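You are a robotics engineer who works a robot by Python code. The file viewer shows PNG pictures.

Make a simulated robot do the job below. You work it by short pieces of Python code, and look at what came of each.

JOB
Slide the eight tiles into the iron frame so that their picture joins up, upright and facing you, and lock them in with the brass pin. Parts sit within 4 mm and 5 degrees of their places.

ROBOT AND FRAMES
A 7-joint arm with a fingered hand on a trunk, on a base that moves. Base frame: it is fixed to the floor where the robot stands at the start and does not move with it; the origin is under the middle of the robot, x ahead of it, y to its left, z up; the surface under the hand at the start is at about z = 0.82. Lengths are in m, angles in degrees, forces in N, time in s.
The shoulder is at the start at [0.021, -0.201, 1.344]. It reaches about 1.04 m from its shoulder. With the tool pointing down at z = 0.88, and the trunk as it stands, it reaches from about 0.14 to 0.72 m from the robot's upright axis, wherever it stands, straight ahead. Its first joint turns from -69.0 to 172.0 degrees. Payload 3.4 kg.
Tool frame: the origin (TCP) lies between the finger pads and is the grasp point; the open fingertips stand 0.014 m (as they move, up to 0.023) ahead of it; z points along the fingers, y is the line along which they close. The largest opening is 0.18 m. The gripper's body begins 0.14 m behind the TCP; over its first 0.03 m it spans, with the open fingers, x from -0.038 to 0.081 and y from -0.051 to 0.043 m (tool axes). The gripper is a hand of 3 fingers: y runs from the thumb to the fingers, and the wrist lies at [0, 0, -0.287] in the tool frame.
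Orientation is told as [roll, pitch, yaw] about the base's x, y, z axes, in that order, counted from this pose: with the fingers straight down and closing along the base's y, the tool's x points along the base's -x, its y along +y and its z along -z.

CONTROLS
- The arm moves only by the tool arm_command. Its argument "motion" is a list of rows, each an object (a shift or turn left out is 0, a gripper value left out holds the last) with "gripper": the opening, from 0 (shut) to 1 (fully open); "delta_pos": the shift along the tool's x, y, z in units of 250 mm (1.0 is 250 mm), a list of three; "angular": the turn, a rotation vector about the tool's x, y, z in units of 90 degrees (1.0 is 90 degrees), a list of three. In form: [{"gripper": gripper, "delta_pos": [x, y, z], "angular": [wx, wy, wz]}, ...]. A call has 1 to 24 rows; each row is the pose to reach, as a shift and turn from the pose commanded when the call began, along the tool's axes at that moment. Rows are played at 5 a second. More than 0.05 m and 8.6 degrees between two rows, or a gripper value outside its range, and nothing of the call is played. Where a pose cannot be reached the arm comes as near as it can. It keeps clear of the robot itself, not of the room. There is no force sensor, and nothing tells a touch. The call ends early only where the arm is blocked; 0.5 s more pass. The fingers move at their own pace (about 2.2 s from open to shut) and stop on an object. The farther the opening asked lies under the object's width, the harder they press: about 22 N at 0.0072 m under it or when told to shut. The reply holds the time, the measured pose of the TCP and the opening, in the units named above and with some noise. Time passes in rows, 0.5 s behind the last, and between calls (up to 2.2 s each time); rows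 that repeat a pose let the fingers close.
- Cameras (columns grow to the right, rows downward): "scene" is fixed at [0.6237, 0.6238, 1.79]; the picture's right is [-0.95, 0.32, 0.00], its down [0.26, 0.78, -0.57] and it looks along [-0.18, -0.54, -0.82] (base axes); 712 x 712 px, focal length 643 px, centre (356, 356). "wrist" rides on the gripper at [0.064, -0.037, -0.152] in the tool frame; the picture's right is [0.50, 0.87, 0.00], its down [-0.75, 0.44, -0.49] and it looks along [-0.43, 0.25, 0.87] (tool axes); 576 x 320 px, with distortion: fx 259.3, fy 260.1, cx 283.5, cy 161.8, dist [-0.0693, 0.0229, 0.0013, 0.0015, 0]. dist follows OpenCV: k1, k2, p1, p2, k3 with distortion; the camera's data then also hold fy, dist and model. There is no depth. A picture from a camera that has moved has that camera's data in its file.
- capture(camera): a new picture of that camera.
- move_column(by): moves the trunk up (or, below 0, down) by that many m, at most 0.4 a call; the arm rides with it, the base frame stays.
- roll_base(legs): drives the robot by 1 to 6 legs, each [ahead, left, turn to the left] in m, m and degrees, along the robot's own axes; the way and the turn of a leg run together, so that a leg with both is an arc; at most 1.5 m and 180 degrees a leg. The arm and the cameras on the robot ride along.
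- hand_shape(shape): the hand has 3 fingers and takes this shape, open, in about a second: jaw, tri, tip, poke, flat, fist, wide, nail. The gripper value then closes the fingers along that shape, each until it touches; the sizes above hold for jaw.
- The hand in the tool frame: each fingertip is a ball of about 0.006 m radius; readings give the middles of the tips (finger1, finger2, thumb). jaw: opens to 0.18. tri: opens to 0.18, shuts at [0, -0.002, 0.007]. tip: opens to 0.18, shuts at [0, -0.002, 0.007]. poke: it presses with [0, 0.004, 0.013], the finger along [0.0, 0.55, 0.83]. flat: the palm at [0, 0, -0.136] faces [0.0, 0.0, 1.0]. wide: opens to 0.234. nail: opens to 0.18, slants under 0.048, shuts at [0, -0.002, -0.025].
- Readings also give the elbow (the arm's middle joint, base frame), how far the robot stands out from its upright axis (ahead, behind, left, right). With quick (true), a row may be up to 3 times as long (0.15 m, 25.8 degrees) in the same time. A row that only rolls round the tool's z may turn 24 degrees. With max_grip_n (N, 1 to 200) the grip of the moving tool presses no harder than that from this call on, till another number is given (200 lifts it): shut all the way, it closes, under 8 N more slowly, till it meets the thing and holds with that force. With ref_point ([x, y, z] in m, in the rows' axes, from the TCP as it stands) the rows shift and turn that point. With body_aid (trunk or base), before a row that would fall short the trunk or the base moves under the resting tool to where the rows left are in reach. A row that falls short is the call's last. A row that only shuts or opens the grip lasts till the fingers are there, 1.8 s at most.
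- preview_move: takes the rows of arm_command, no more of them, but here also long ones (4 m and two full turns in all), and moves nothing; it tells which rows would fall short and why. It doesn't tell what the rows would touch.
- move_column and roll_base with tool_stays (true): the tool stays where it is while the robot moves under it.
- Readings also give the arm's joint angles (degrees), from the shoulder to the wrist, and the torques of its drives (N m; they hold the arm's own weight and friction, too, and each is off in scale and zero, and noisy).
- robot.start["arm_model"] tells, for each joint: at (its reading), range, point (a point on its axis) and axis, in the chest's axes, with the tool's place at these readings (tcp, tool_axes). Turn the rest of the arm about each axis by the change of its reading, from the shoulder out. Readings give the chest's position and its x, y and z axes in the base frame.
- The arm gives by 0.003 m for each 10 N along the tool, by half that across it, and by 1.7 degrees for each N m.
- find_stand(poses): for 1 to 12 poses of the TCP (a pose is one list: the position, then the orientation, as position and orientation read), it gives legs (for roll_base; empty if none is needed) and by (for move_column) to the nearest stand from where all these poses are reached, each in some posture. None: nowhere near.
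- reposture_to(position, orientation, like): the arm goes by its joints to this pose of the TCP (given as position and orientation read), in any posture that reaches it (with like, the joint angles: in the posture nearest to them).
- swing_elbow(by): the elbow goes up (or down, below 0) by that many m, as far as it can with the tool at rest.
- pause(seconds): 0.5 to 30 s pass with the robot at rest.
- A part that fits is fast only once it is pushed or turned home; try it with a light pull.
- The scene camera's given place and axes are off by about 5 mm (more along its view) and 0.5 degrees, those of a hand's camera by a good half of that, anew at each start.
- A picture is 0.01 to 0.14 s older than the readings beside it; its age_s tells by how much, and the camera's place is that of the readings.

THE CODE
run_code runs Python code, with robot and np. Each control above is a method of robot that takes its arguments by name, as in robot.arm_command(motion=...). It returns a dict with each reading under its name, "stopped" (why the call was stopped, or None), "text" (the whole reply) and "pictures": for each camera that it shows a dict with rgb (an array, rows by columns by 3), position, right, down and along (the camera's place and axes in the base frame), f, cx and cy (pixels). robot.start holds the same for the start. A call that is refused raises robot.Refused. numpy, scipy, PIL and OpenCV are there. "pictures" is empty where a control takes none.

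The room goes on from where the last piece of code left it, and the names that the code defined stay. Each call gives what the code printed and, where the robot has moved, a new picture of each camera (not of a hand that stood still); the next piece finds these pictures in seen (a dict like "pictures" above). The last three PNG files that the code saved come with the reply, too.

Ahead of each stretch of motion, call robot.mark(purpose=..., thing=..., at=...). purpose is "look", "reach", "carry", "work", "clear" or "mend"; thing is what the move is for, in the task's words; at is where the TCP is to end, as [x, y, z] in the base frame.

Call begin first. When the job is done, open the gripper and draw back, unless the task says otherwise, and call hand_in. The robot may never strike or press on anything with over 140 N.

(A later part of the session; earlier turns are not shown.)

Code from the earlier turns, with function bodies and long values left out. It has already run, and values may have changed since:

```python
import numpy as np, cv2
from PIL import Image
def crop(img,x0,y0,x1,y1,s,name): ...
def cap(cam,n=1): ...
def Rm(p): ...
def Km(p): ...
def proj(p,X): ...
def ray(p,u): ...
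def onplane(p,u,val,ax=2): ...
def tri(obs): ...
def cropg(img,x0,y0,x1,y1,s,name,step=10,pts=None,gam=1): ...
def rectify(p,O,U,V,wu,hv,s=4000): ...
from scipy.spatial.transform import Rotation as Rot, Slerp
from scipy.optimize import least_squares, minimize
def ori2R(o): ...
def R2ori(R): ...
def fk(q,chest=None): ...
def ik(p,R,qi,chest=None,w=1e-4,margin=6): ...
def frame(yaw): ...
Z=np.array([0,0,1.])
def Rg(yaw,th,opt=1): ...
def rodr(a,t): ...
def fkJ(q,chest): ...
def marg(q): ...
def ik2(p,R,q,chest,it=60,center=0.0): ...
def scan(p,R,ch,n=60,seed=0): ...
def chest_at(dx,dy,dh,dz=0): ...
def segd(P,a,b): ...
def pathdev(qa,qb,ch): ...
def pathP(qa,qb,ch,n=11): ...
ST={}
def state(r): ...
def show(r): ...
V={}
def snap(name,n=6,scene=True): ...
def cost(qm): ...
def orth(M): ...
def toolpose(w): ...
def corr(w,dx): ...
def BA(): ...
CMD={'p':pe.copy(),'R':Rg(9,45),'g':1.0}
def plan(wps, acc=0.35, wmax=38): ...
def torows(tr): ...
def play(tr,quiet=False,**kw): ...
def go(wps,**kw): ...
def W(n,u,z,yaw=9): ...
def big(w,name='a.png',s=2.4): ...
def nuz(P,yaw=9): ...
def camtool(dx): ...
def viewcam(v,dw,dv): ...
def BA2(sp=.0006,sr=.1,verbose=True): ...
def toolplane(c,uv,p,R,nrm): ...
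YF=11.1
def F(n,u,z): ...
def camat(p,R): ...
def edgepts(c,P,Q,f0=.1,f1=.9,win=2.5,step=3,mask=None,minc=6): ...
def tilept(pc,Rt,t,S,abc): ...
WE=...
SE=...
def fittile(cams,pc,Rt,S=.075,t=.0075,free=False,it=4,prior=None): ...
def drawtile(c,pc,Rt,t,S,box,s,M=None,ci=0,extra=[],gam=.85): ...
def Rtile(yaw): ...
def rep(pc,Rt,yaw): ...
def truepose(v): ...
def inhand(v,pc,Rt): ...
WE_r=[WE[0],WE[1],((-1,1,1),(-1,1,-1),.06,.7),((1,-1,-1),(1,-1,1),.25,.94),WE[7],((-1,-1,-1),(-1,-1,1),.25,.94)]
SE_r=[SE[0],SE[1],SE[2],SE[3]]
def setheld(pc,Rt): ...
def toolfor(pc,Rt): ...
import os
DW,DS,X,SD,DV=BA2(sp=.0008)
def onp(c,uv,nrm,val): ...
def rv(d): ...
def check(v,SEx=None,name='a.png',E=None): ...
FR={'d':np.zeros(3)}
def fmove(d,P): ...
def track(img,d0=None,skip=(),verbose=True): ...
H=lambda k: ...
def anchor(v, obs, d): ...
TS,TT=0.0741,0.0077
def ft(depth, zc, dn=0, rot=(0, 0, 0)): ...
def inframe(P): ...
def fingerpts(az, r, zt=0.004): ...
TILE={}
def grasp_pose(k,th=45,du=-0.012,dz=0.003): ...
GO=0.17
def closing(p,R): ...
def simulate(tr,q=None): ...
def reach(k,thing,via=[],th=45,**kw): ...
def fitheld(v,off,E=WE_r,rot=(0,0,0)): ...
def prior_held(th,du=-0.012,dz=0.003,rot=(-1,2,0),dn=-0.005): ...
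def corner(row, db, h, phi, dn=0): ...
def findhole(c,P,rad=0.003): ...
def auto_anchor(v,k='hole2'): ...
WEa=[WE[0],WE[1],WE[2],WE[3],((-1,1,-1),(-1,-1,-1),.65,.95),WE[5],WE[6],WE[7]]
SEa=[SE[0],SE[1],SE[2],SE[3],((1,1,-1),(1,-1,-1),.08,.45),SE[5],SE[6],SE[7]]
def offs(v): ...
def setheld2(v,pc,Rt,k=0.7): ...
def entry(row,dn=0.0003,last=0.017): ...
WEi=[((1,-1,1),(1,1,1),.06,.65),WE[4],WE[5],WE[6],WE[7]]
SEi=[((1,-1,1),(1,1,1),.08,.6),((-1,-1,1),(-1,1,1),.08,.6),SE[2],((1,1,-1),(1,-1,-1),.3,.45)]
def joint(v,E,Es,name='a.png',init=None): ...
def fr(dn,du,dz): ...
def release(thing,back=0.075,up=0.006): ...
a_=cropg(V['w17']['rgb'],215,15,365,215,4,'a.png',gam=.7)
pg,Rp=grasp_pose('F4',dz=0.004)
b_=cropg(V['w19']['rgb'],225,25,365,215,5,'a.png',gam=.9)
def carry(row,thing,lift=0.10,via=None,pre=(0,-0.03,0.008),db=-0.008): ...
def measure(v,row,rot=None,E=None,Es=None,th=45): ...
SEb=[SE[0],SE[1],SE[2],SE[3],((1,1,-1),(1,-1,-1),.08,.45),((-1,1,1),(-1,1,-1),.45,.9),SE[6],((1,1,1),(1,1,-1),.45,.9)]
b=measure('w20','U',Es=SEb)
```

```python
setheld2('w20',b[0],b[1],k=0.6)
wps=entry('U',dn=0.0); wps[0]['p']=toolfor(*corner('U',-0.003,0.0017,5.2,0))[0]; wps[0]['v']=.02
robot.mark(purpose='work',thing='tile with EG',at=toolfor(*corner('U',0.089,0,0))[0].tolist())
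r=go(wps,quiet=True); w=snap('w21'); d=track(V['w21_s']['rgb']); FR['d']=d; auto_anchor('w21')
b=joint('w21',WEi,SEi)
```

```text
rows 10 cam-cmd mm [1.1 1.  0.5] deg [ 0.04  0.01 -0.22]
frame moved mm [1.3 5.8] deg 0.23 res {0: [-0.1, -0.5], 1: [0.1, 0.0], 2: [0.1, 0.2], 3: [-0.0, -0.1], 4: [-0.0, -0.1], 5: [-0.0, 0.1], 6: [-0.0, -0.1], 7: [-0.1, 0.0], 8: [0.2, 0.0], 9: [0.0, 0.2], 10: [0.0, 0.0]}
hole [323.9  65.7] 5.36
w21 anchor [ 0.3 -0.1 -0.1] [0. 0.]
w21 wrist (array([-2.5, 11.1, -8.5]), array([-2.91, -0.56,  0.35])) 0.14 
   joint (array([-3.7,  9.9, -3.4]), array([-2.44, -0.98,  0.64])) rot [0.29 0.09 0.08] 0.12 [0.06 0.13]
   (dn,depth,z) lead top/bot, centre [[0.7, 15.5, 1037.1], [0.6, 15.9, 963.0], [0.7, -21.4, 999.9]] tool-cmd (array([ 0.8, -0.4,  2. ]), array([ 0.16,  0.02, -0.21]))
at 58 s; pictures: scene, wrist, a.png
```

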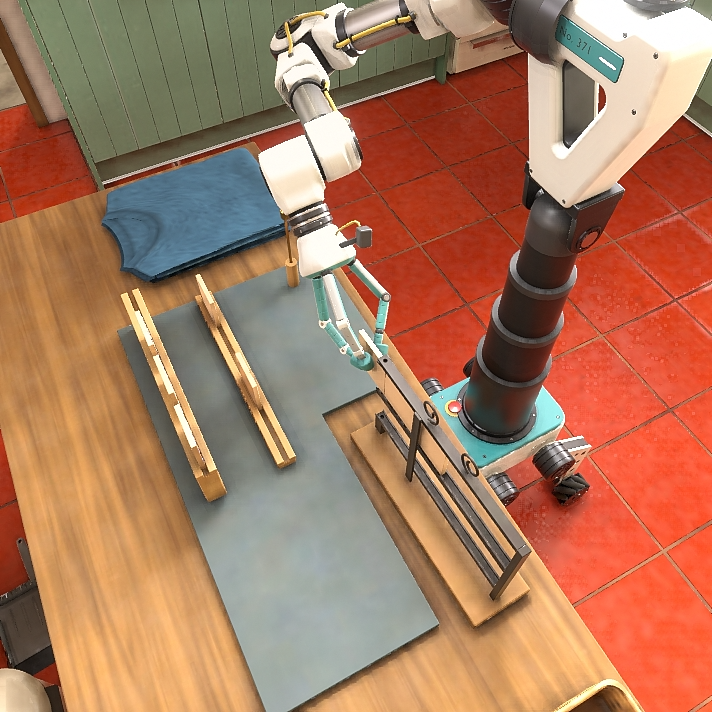

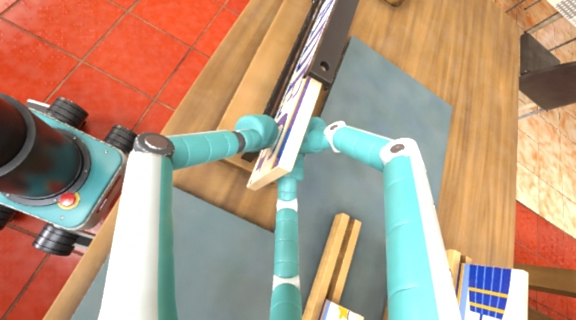

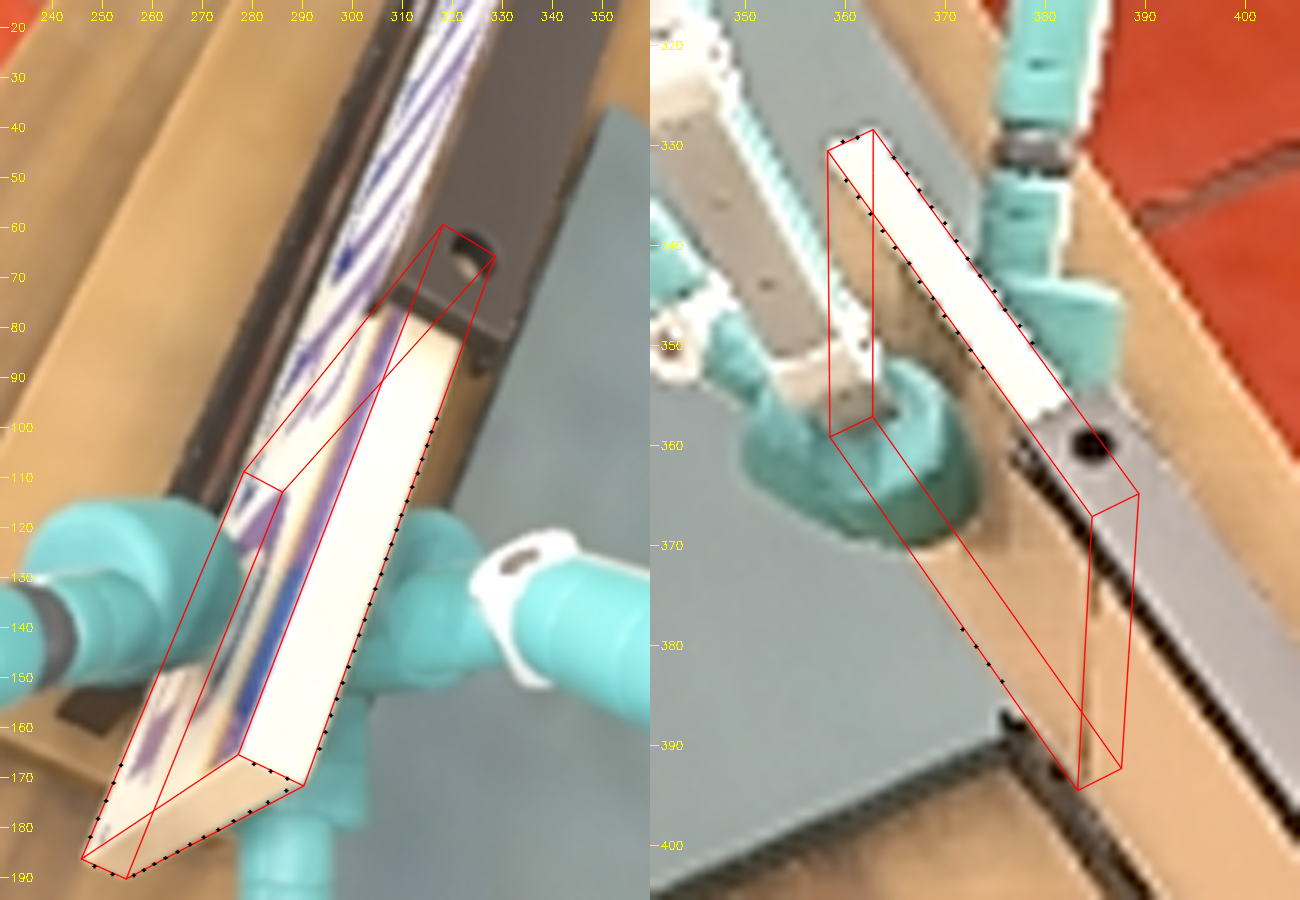

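```python
setheld2('w21',b[0],b[1],k=0.5)
p1,R1=toolfor(*corner('U',0.03,0.0005,0.1)); p2,R2=toolfor(*corner('U',0.089,0.0005,0.0,-0.0003))
print(nuz([CMD['p'],p1,p2],YF))
r=go([dict(p=p1,R=R1,v=.04),dict(p=p2,R=R2,v=.06)],quiet=True); w=snap('w22'); d=track(V['w22_s']['rgb'])
if np.abs(d[:2]-FR['d'][:2]).max()<0.0015:
    release('tile with EG'); w=snap('w23'); FR['d']=track(V['w23_s']['rgb'])
    a_=cropg(V['w22']['rgb'],215,15,365,215,4,'a.png',gam=.7); b_=cropg(V['w23']['rgb'],215,0,365,200,4,'a.png',gam=.7); Image.fromarray(np.hstack([a_,b_])).save('a.png')
```

```text
[[0.4522 0.0334 1.0007]
 [0.4516 0.0475 1.0014]
 [0.4511 0.1066 1.0014]]
  rows 8 cam-cmd mm [1.1 0.3 0.3] deg [ 0.32  0.1  -0.11]
frame moved mm [1.3 5.8] deg 0.23 res {0: [-0.0, 0.2], 1: [-0.0, 0.2], 2: [0.2, 0.2], 3: [-0.1, -0.2], 4: [-0.1, -0.0], 5: [0.0, -0.0], 6: [0.0, -0.0], 7: [-0.0, -0.0], 8: [0.2, -0.0], 9: [-0.0, -0.0], 10: [0.0, -0.0]}
  rows 6 cam-cmd mm [ 1.  -0.5  0.2] deg [ 0.24  0.01 -0.09]
frame moved mm [1.2 5.8] deg 0.23 res {0: [0.0, -0.0], 1: [0.0, 0.2], 2: [0.2, 0.2], 3: [0.0, -0.2], 4: [-0.1, -0.0], 5: [0.0, 0.1], 6: [0.0, -0.0], 7: [-0.2, -0.0], 8: [0.0, -0.2], 9: [0.0, -0.0], 10: [0.0, -0.0]}
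at 63 s; pictures: scene, wrist, a.png
```

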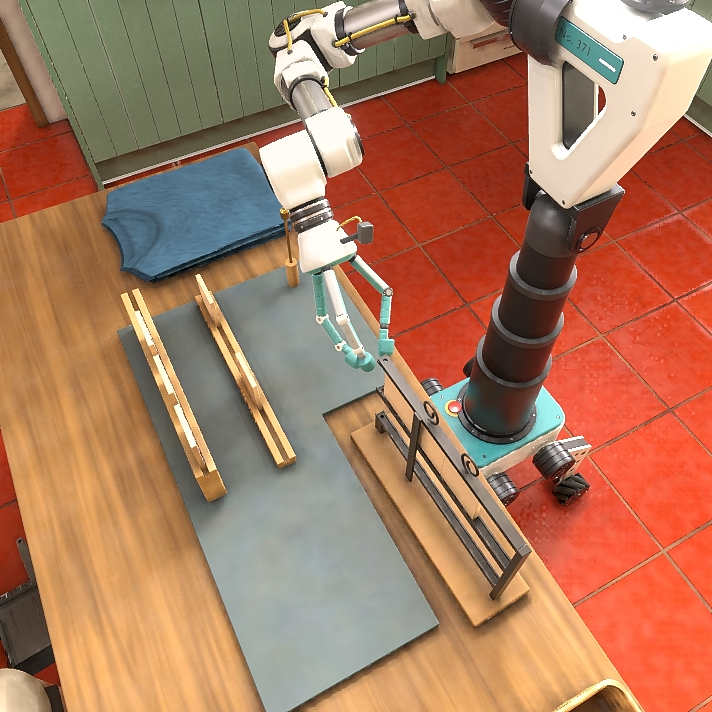

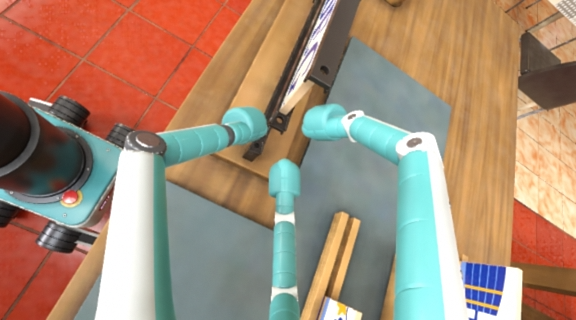

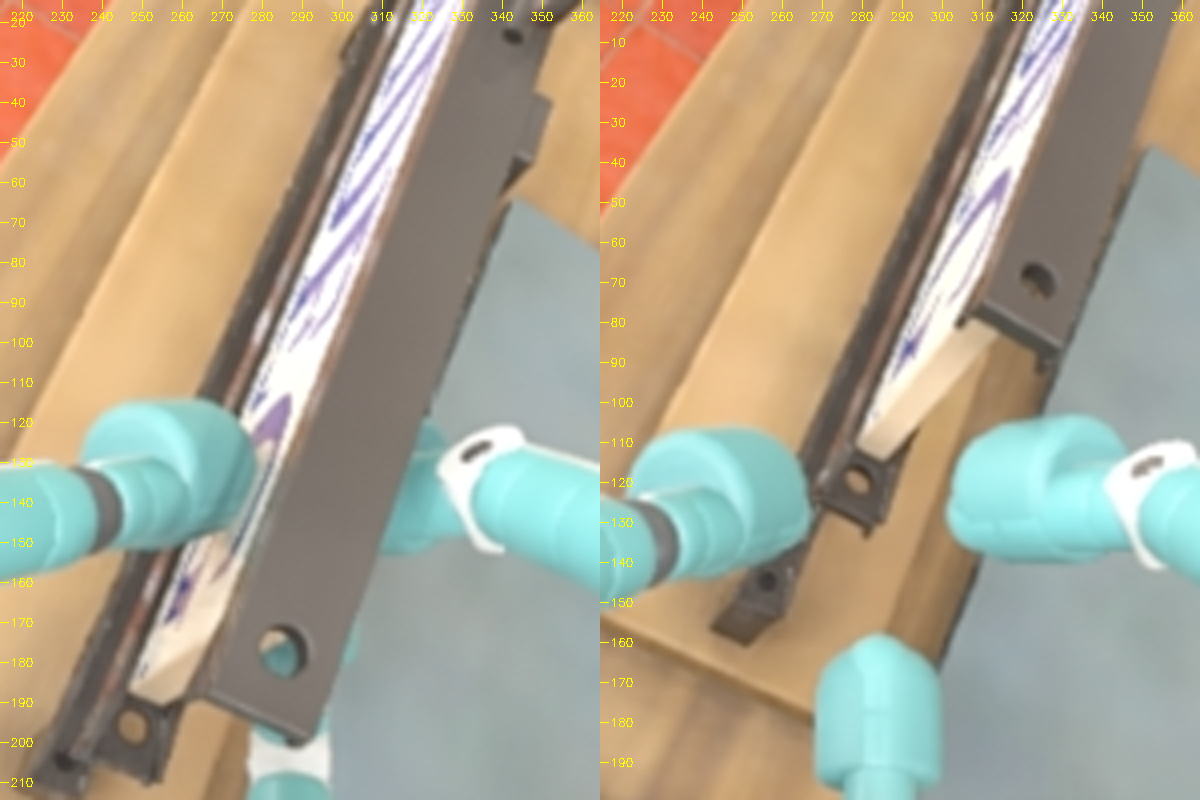

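```python
def reach(k,thing,via=[],th=45,hi=0.11,**kw):
    pg,Rp=grasp_pose(k,th,**kw); s=np.sign(th)
    robot.mark(purpose='reach',thing=thing,at=pg.tolist())
    tr=plan(via+[dict(p=pg+W(0,-0.04*s,hi),R=Rp,g=0.19,v=.22,r=.03),dict(p=pg+W(0,-0.006*s,0.016),v=.11),dict(p=pg,g=GO,v=.05)])
    tr+=[(pg,Rp,GO)]+closing(pg,Rp)
    t=robot.preview_move(motion=torows(tr[:24]))['text']
    if not t.startswith('every row is in reach'): print(t); raise RuntimeError('preview')
    return play(tr)
r=reach('B3','tile with the last A',du=-0.004,dz=0.005); w=snap('w24')
a=fitheld('w24',[-0.003,0.003,-0.003],rot=(0,1,0))
b_=cropg(V['w24']['rgb'],225,25,365,225,5,'a.png',gam=.9)
# plan the quarter turn and check it
pg=CMD['p']; slot=TILE['F2'].copy()
ps=W(slot[0]+0.0042,slot[1]+0.004,slot[2]+0.004+0.022); Rs=Rg(9,-45)
wps=[dict(p=pg+Z*0.012,v=.05),dict(p=pg+Z*0.095,R=Rg(9,38),v=.15,r=.03),dict(p=ps+W(0,0,0.10),R=Rg(9,-42),v=.2,r=.03),dict(p=ps,R=Rs,v=.1)]
tr=plan(wps); print(len(tr),robot.preview_move(motion=torows(tr[:24]))['text'])
for (p,R,g),(q,e,pts) in zip(tr,simulate(tr)): print(nuz(p)[0],R2ori(R).round(),q.round().astype(int),round(e,4),pts[3].round(2))
```

```text
t 68.8 stop None pos [0.7361, 0.0405, 0.957] ori [-0.2, 45.0, -81.3] gap 0.013 
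  q [61.4, 30.8, -58.6, 69.4, 100.7, -71.9, 26.7] elbow [0.4357, -0.3273, 1.1901] 
  tq [18.31, 3.2, 12.29, 3.22, 0.09, 0.26, 0.08] tips [[0.0065, 0.0036, 0.0053], [-0.0004, 0.0028, 0.006], [-0.0002, -0.0131, 0.0051]]
  rows 20 cam-cmd mm [-0.5 -0.3 -1.4] deg [-0.02  0.14 -0.16]
w24 (array([-4.3,  2.6, -2.2]), array([-0.24,  2.81,  0.75])) (array([ 0.7281, -0.0719,  0.9564]), array([-0.14,  2.88,  0.42])) 0.42
23 every row is in reach
fingertips at the last pose, as now bent (base frame): [[0.635, -0.065, 0.9], [0.636, -0.071, 0.904], [0.621, -0.072, 0.904]]
[ 0.7339 -0.0749  0.9645] [ -0.  45. -81.] [ 62  31 -58  68 101 -73  26] 0.0 [ 0.44 -0.33  1.19]
[ 0.7339 -0.0749  0.975 ] [ -0.  45. -81.] [ 63  31 -58  69 101 -73  27] 0.0 [ 0.44 -0.33  1.2 ]
[ 0.7339 -0.0749  0.996 ] [ -0.  43. -81.] [ 65  32 -59  72 100 -75  31] 0.0 [ 0.45 -0.33  1.21]
[ 0.7339 -0.0749  1.0248] [ -0.  40. -81.] [ 68  32 -60  74  99 -77  35] 0.0 [ 0.45 -0.33  1.23]
[ 0.727  -0.08    1.0446] [ -0.  37. -81.] [ 70  33 -61  78  98 -79  39] 0.0 [ 0.45 -0.34  1.24]
[ 0.7208 -0.0847  1.0466] [ -0.  30. -81.] [ 72  33 -64  81  94 -81  44] 0.0 [ 0.46 -0.34  1.25]
[ 0.7122 -0.0911  1.0451] [ -0.  24. -81.] [ 74  33 -67  83  90 -84  48] 0.0 [ 0.46 -0.33  1.26]
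[ 0.7023 -0.0986  1.0413] [  0.  17. -81.] [ 76  32 -70  86  87 -87  52] 0.0 [ 0.46 -0.33  1.27]
[ 0.6923 -0.106   1.0375] [  0.  10. -81.] [ 77  31 -73  88  84 -91  56] 0.0 [ 0.47 -0.32  1.28]
[ 0.6824 -0.1134  1.0337] [  0.   4. -81.] [ 79  30 -76  90  82 -94  59] 0.0 [ 0.47 -0.31  1.28]
[ 0.6724 -0.1209  1.0299] [  0.  -3. -81.] [ 80  28 -79  91  79 -98  62] 0.0 [ 0.47 -0.3   1.29]
[ 0.6625 -0.1283  1.0261] [ -0. -10. -81.] [  81   27  -83   92   77 -102   65] 0.0 [ 0.48 -0.29  1.29]
[ 0.6525 -0.1358  1.0224] [ -0. -16. -81.] [  81   25  -86   93   76 -106   67] 0.0 [ 0.48 -0.28  1.29]
[ 0.6426 -0.1432  1.0186] [ -0. -23. -81.] [  82   23  -89   93   74 -110   70] 0.0 [ 0.48 -0.26  1.29]
[ 0.6328 -0.1505  1.0146] [ -0. -30. -81.] [  82   20  -92   93   73 -114   72] 0.0 [ 0.48 -0.25  1.29]
[ 0.625  -0.1564  1.009 ] [  0. -36. -81.] [  84   18  -98   91   74 -115   75] 0.001 [ 0.49 -0.23  1.3 ]
[ 0.6204 -0.1598  1.0034] [ -0. -41. -81.] [  86   15 -104   90   76 -115   76] 0.001 [ 0.49 -0.21  1.3 ]
[ 0.615  -0.1638  0.9893] [ -0. -43. -81.] [  84   15 -105   90   75 -115   77] 0.0 [ 0.49 -0.21  1.3 ]
[ 0.614  -0.1646  0.9702] [  0. -43. -81.] [  83   14 -106   89   74 -114   77] 0.0 [ 0.49 -0.21  1.29]
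[ 0.614  -0.1646  0.951 ] [  0. -44. -81.] [  81   13 -108   87   73 -113   77] 0.0 [ 0.48 -0.2   1.27]
[ 0.614  -0.1646  0.9317] [  0. -44. -81.] [  80   12 -109   85   71 -111   77] 0.0 [ 0.48 -0.19  1.26]
[ 0.614  -0.1646  0.9141] [  0. -45. -81.] [  78   11 -110   82   70 -110   77] 0.0 [ 0.48 -0.19  1.25]
[ 0.614  -0.1646  0.9076] [  0. -45. -81.] [  78   10 -111   81   70 -110   77] 0.0 [ 0.48 -0.18  1.25]
at 69 s; pictures: scene, wrist, a.png
```

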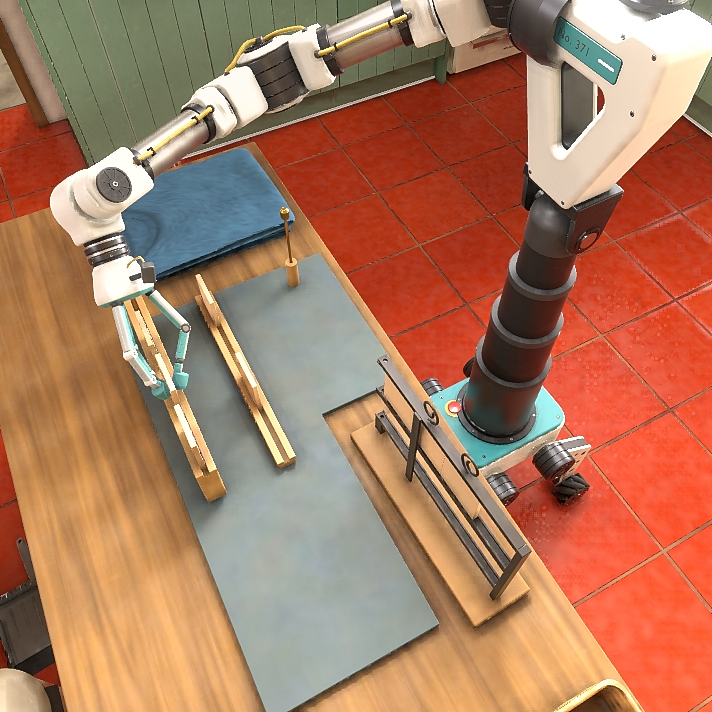

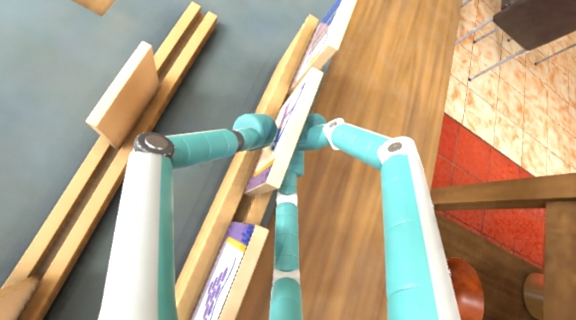

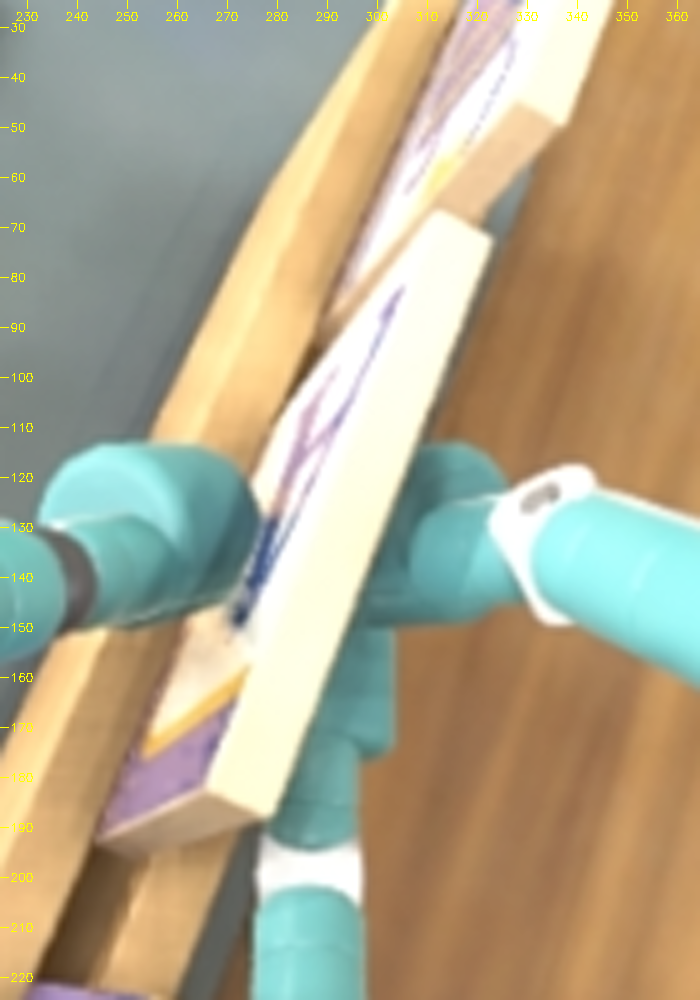

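```python
def search(v,off,E,Es=None,th=45,pit=0,name='a.png',box=(225,30,355,220)):
    p,R=truepose(v); cw=viewcam(v,DW,DV.get(v,np.zeros(6))); cs=corr(V[v+'_s'],DS); Rn=R@Rg(0,45).T; res=[]
    for ro in (-6,-4,-2,0,2,4):
        for ya in (-3,0,3):
            a=fittile([(cw,E)],p+Rn@off,Rn@rv([pit,ro,ya]),S=TS,t=TT,it=3); res.append((a[4]['rms']-0.004*sum(len(m[3]) for m in a[4]['M']),a))
    a=min(res,key=lambda r:r[0])[1]; print(v,'wrist',inhand(v,a[0],a[1]),a[4]['rms'])
    if Es:
        rr=a[0]-cw['position']; rr/=np.linalg.norm(rr); res=[]
        for k in (-.002,0,.002):
            b=fittile([(cw,E),(cs,Es)],a[0]+rr*((p+Rn@off-a[0])@rr+k),a[1],S=TS,t=TT); res.append((b[4]['rms']-0.002*sum(len(m[3]) for m in b[4]['M']),b))
        a=min(res,key=lambda r:r[0])[1]; print('   joint',inhand(v,a[0],a[1]),a[4]['rms'])
    print('   world',rep(a[0],a[1],9)); u=proj(cs,a[0])[0].astype(int)
    im1=drawtile(cw,*a[:4],box,5,a[4]['M'],0); h=im1.shape[0]; im2=drawtile(cs,*a[:4],(u[0]-32,u[1]-47,u[0]+33,u[1]+48),10,a[4]['M'],1)
    im2=cv2.resize(im2,(im2.shape[1]*h//im2.shape[0],h)); os.remove('tmp.png'); Image.fromarray(np.hstack([im1,im2])).save(name); return a
a=search('w24',[-0.005,0.003,-0.002],WE_r,SE_r)
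```

```text
w24 wrist (array([-4.8,  2.8, -2.5]), array([ 2.16, -2.97,  0.95])) 0.12
   joint (array([-4.3,  3.5, -3.4]), array([ 2.6 , -3.27,  1.23])) 0.15
   world (array([ 0.7281, -0.0711,  0.9553]), array([ 2.69, -3.2 ,  0.9 ]))
at 69 s; pictures: a.png
```

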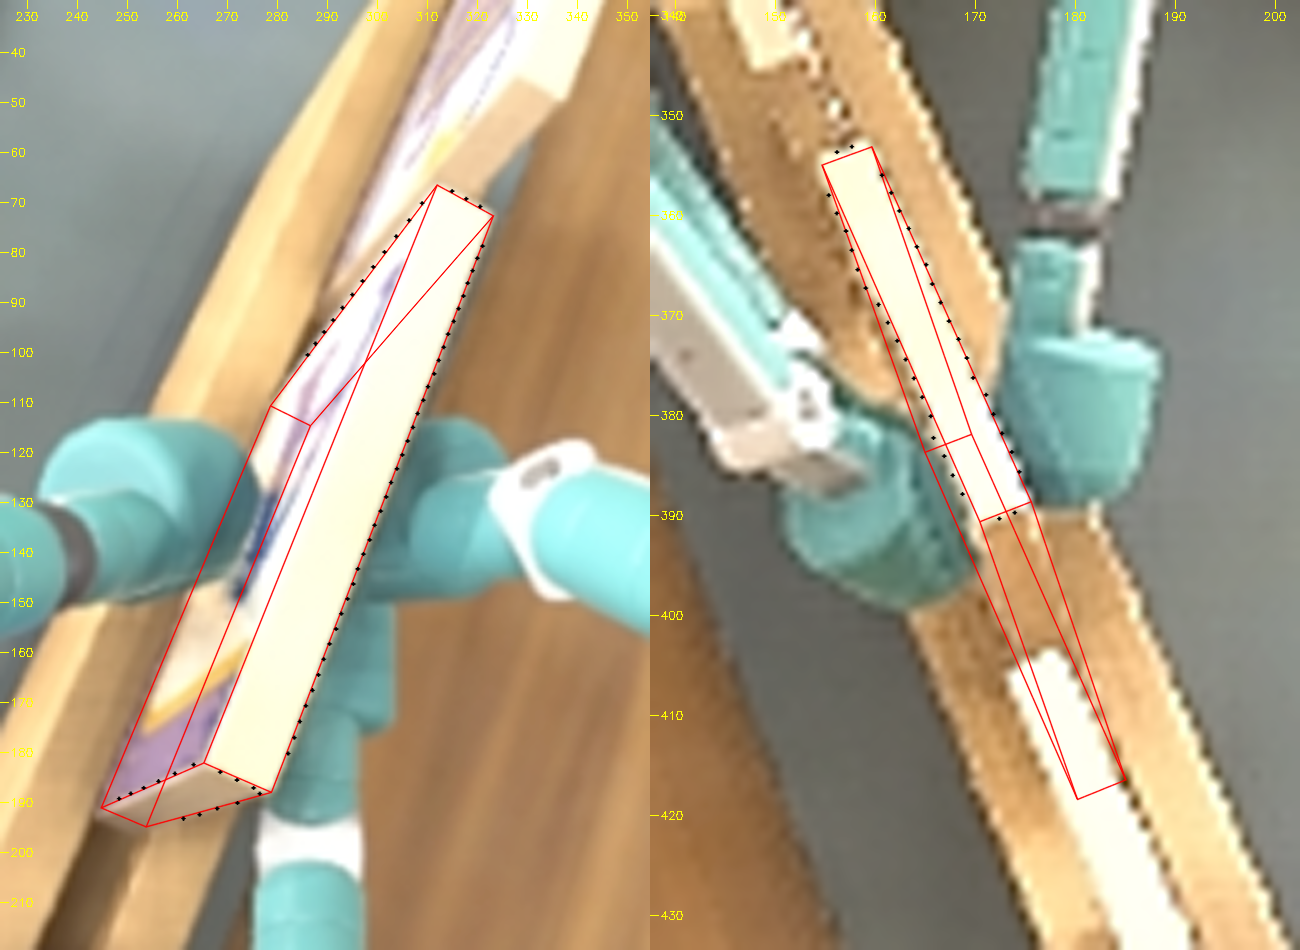

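```python
p,R=truepose('w24'); ST['tp'],ST['tR']=R.T@(a[0]-p),R.T@a[1]; ST['hp'],ST['hR']=ST['tp'].copy(),ST['tR'].copy()
RT=Rtile(9)@rv([-90,0,0]); slot=TILE['F2'].copy()
ps,Rs=toolfor(W(slot[0],slot[1],slot[2]+0.018),RT); print(nuz(ps),R2ori(Rs))
sl=Slerp([0,1],Rot.from_matrix([CMD['R'],Rs])); pg=CMD['p']
wps=[dict(p=pg+Z*0.012,v=.05),dict(p=pg+Z*0.09,R=sl(.06).as_matrix(),v=.15,r=.03),dict(p=ps+W(0,0,0.095),R=sl(.88).as_matrix(),v=.2,r=.03),dict(p=ps+W(0,0,0.012),R=Rs,v=.1),dict(p=ps,v=.04)]
tr=plan(wps); print(len(tr))
robot.mark(purpose='carry',thing='tile with the last A',at=(ps-Z*.018).tolist())
r=go(wps); w=snap('w25'); big(w,'b.png',2.2)
cropg(V['w25_s']['rgb'],150,250,300,420,6,'c.png')
```

```text
[[ 0.6142 -0.1653  0.903 ]] [  1.92505884 -47.55004464 -85.6604855 ]
22
t 73.6 stop None pos [0.6316, -0.0681, 0.9046] ori [1.9, -47.6, -85.8] gap 0.013 
  q [83.3, 5.2, -120.8, 78.2, 80.0, -104.9, 81.5] elbow [0.4786, -0.1534, 1.2779] 
  tq [17.41, -0.93, 10.77, -0.38, -1.11, -0.88, 0.1] tips [[0.0065, 0.0036, 0.0053], [-0.0004, 0.0028, 0.006], [-0.0002, -0.0131, 0.0051]]
  rows 22 cam-cmd mm [-0.9 -0.9  1.6] deg [-0.05  0.01 -0.16]
at 74 s; pictures: scene, wrist, b.png, c.png
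```

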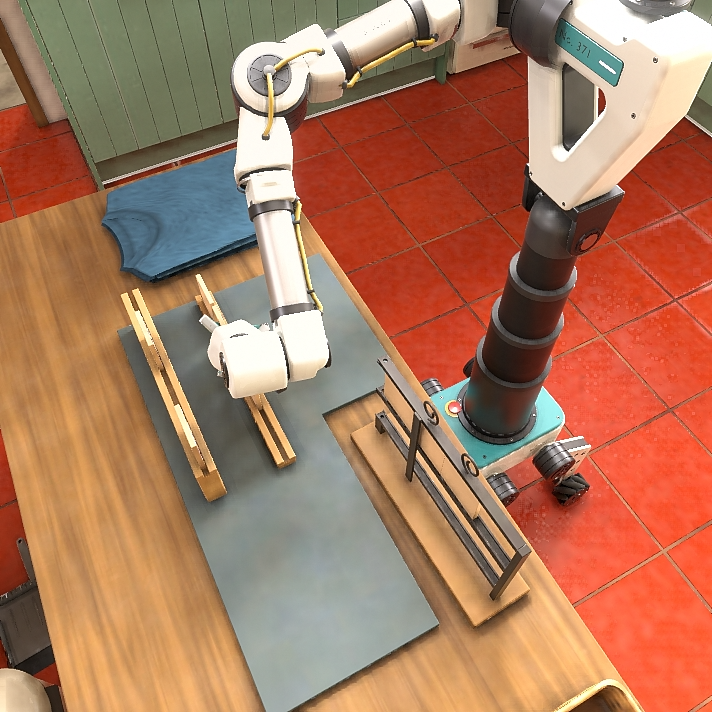

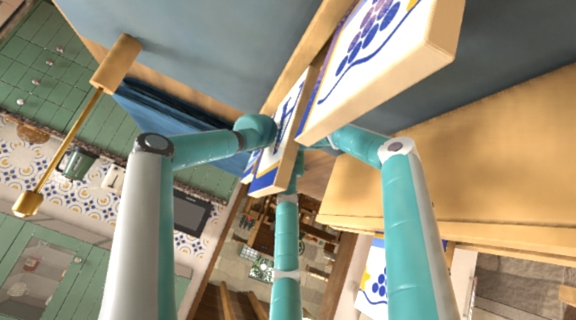

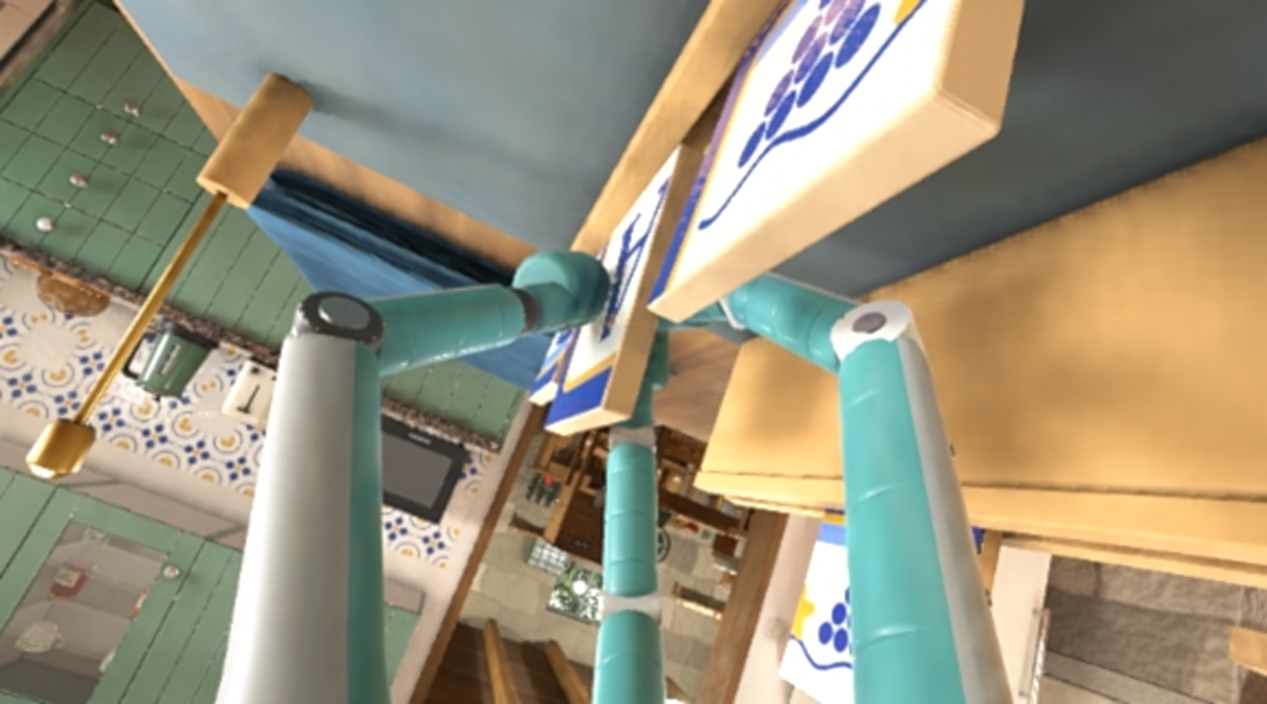

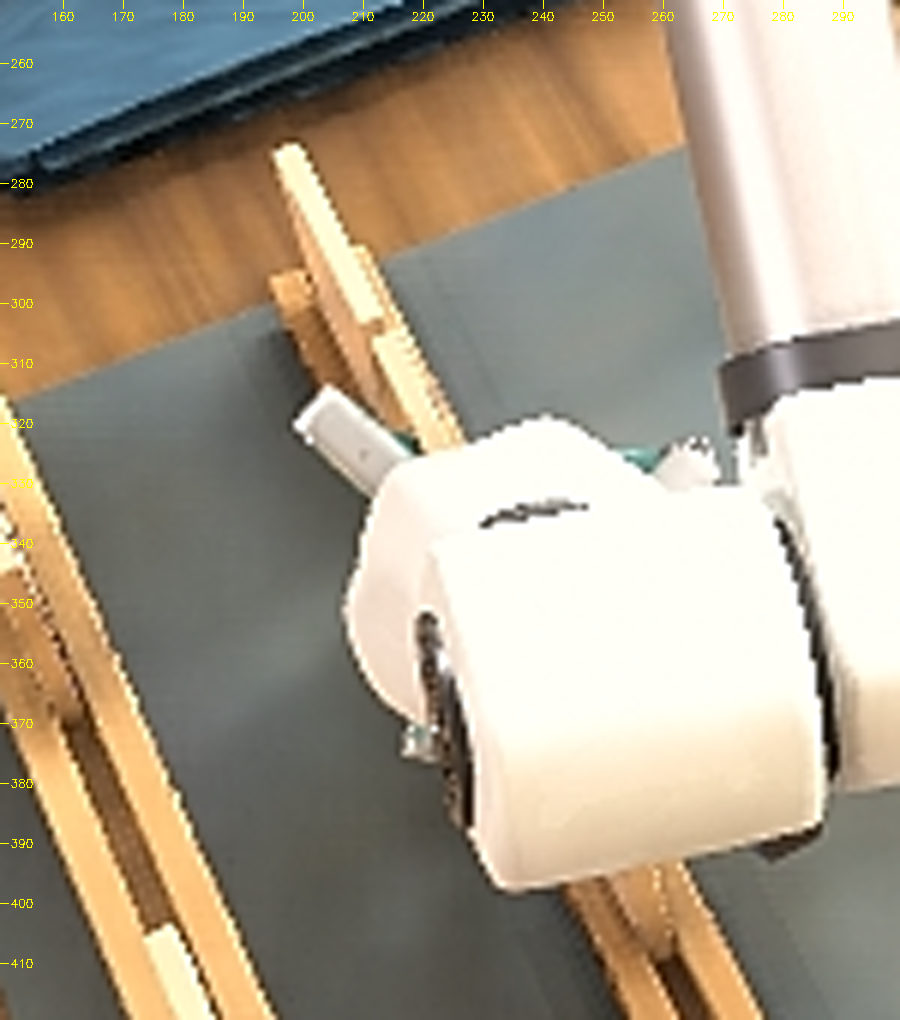

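```python
p,R=toolpose(V['w25']); cw=corr(V['w25'],DW); cs=corr(V['w25_s'],DS)
EH=[WE[0],WE[1],((-1,1,1),(-1,1,-1),.06,.6),WE[4],WE[5],WE[6],WE[7],((-1,-1,-1),(-1,-1,1),.1,.9)]
EH[0]=((1,-1,1),(1,1,1),.04,.3); EH.append(((1,-1,1),(1,1,1),.55,.95)); EH.append(((-1,-1,1),(-1,1,1),.06,.94))
a=fittile([(cw,EH)],p+R@ST['tp'],R@ST['tR'],S=TS,t=TT); print('held',inhand('w25',a[0],a[1]),rep(a[0],a[1]@rv([90,0,0]),9),a[4]['rms'])
E3=[((1,-1,1),(1,1,1),.05,.95),((-1,-1,1),(-1,1,1),.05,.95),((-1,-1,1),(-1,-1,-1),.05,.7),((-1,-1,1),(1,-1,1),.25,.75),((1,1,1),(1,1,-1),.03,.3),((-1,1,1),(-1,1,-1),.03,.3),((-1,1,1),(1,1,1),.25,.75)]
f3=(W(*TILE['F3']),Rtile(9))
for i in range(3): f3=fittile([(cw,E3)],f3[0],f3[1],S=TS,t=TT)
print('F3',rep(f3[0],f3[1],9),f3[4]['rms'],f3[4]['sd'],TILE['F3'])
import itertools
def boxsegs(pc,Rt,t=TT,S=TS): return [(tilept(pc,Rt,t,S,A),tilept(pc,Rt,t,S,B)) for A,B in itertools.combinations(list(itertools.product((-1,1),repeat=3)),2) if sum(x!=y for x,y in zip(A,B))==1]
ex=boxsegs(W(*TILE['F3']),Rtile(9))+boxsegs(W(*TILE['F1']),Rtile(9))+[(W(0.6098+d,-0.31,0.852),W(0.6098+d,-0.03,0.852)) for d in (-.016,-.005,.005)]
im=drawtile(cw,*a[:4],(225,0,480,215),5,a[4]['M'],0,extra=ex); os.remove('tmp.png'); Image.fromarray(im).save('a.png')
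cropg(cw['rgb'],235,30,345,205,7,'b.png')
```

```text
held (array([-4.1,  0.5,  1.1]), array([ 3.67, -5.21,  0.72])) (array([ 0.6103, -0.1634,  0.9043]), array([ 0.94, -0.52,  1.84])) 0.31
F3 (array([ 0.6018, -0.0533,  0.893 ]), array([6.65, 1.22, 7.79])) 0.29 [0.19 0.21 0.17 0.1  0.18 0.12] [ 0.60955 -0.0715   0.88175]
at 74 s; pictures: a.png, b.png
```

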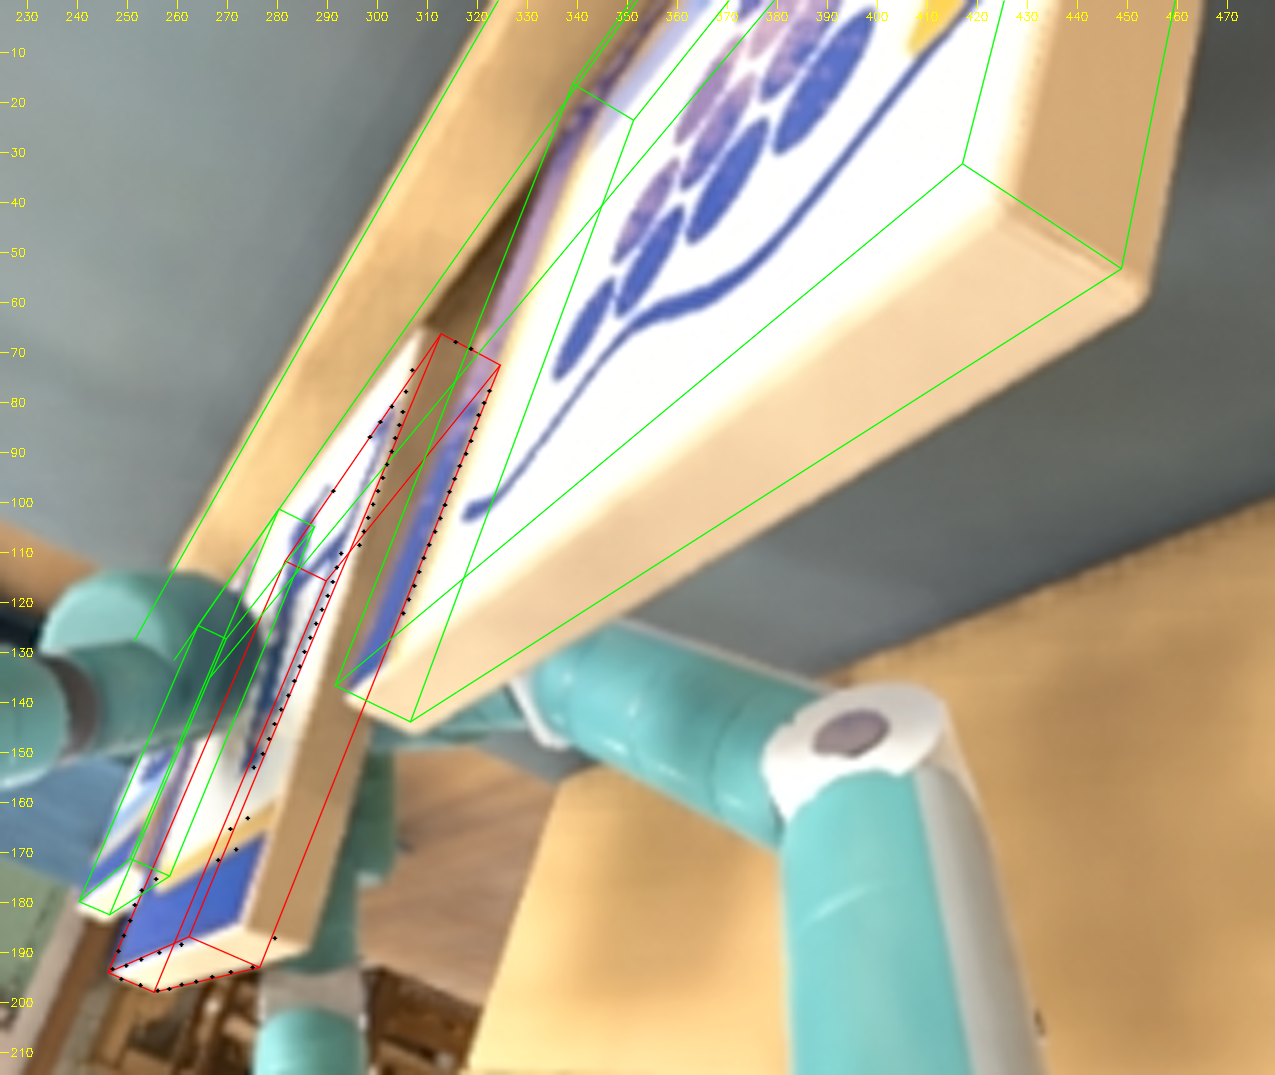

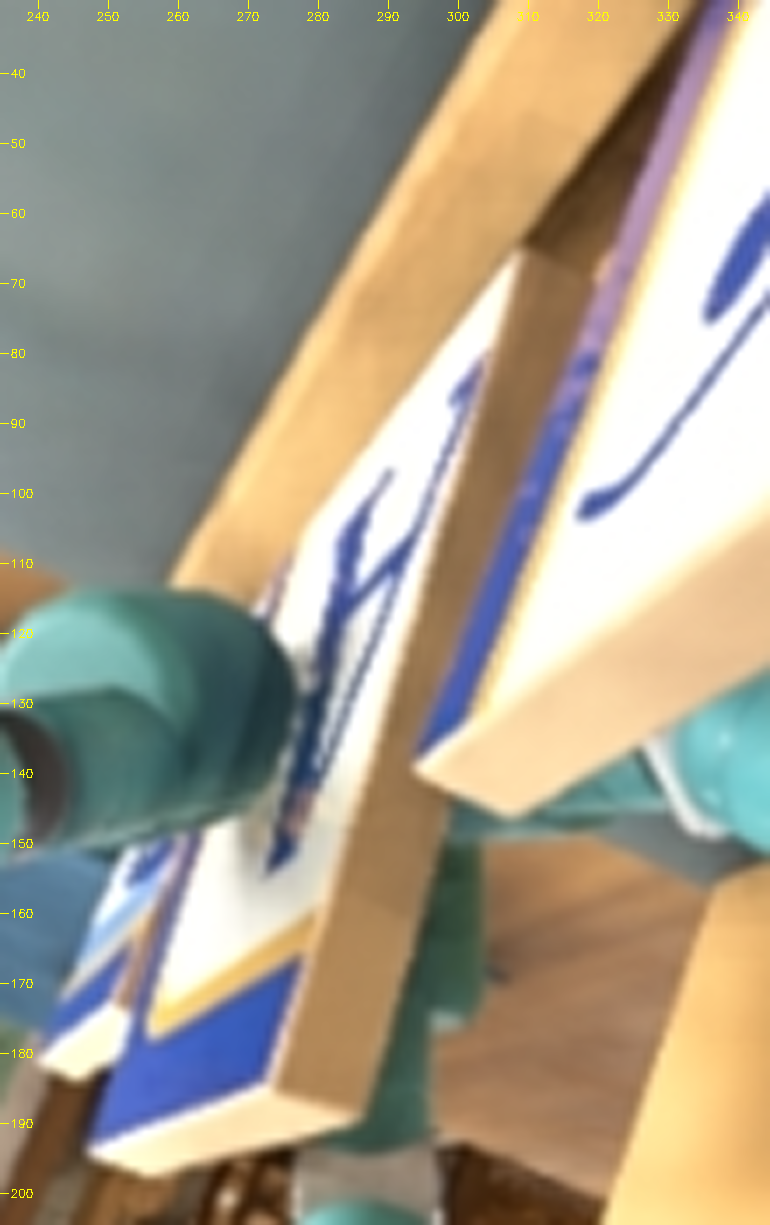

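```python
def anchorP(v,P,U,sp=.0012,sr=.15):
    P=np.array(P);U=np.array(U)
    f=lambda x:np.r_[(proj(viewcam(v,DW,x),P)-U).ravel()*.6,x[:3]/sp*.3,x[3:]/np.radians(sr)*.3]
    s=least_squares(f,np.zeros(6),x_scale=1e-3); DV[v]=s.x; print(v,'anchor nuz',(nuz(s.x[:3])[0]*1e3).round(1),np.degrees(s.x[3:]).round(2),(s.fun[:U.size]/.6).round(1))
tp=lambda k,abc:tilept(W(*TILE[k]),Rtile(9),TT,TS,abc)
anchorP('w25',[tp('F3',(-1,-1,1)),tp('F3',(1,-1,1)),tp('F3',(-1,1,1)),tp('F3',(1,1,1)),tp('F1',(-1,-1,1)),tp('F1',(1,-1,1)),tp('F1',(-1,1,1))],[(293.9,139.2),(307.8,146.1),(425.5,41),(454,60.5),(240.2,181),(246,183.8),(251,173)])
def pnp(cw,pc,Rt,obs):
    f=lambda x:np.r_[np.concatenate([proj(cw,tilept(pc+x[:3],Rot.from_rotvec(x[3:]).as_matrix()@Rt,TT,TS,k))[0]-u for k,u in obs.items()]),x[:3]/.002*.3]
    s=least_squares(f,np.zeros(6),x_scale=[1e-3]*3+[.02]*3); print('pnp res',s.fun.round(1)); return pc+s.x[:3],Rot.from_rotvec(s.x[3:]).as_matrix()@Rt
p,R=truepose('w25'); cw=viewcam('w25',DW,DV['w25'])
a0=pnp(cw,p+R@ST['tp'],R@ST['tR'],{(-1,1,1):(309.3,65),(-1,-1,1):(273.2,184.5),(1,-1,1):(285.8,189.2),(-1,-1,-1):(247.2,194),(1,-1,-1):(255.7,197.4)})
a=fittile([(cw,[((1,-1,1),(1,1,1),.04,.28)]+EH[2:8]+EH[9:])],*a0,S=TS,t=TT); print('held',inhand('w25',a[0],a[1]),rep(a[0],a[1]@rv([90,0,0]),9),a[4]['rms'],rep(a0[0],a0[1]@rv([90,0,0]),9))
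print('bottom corners',nuz([tilept(*a[:4],(0,1,1)),tilept(*a[:4],(0,1,-1))]),'tool',nuz(p),nuz(CMD['p']))
print('groove near edge, rack edge',nuz(onplane(cw,[(310,63.5),(330,36),(300,41.5),(270,90)],0.852)))
im=drawtile(cw,*a[:4],(225,0,480,215),5,a[4]['M'],0,extra=ex); os.remove('tmp.png'); Image.fromarray(im).save('a.png')
```

```text
w25 anchor nuz [-1.2  0.3 -0.8] [0.16 0.01 0.34] [ 0.   0.2  1.1  0.6 -1.4 -0.7  1.   0.5 -0.  -0.1  0.3 -0.3 -0.1 -0.4]
pnp res [-0.   0.1 -0.6 -0.1  0.6  0.1 -0.4  0.1  0.4 -0.2  0.   0.1  0.1]
held (array([-4.4,  2.5, -1.4]), array([ 1.39, -2.36,  5.32])) (array([ 0.6087, -0.1657,  0.9015]), array([-1.02,  4.06, -0.8 ])) 0.18 (array([ 0.6088, -0.1668,  0.9013]), array([-1.31,  4.13, -0.93]))
bottom corners [[ 0.6065 -0.1293  0.8639]
 [ 0.6055 -0.2034  0.8652]] tool [[ 0.613  -0.1645  0.9041]] [[ 0.6142 -0.1653  0.903 ]]
groove near edge, rack edge [[ 0.6051 -0.1444  0.852 ]
 [ 0.605  -0.1152  0.852 ]
 [ 0.5923 -0.1308  0.852 ]
 [ 0.591  -0.2005  0.852 ]]
at 74 s; pictures: a.png
```

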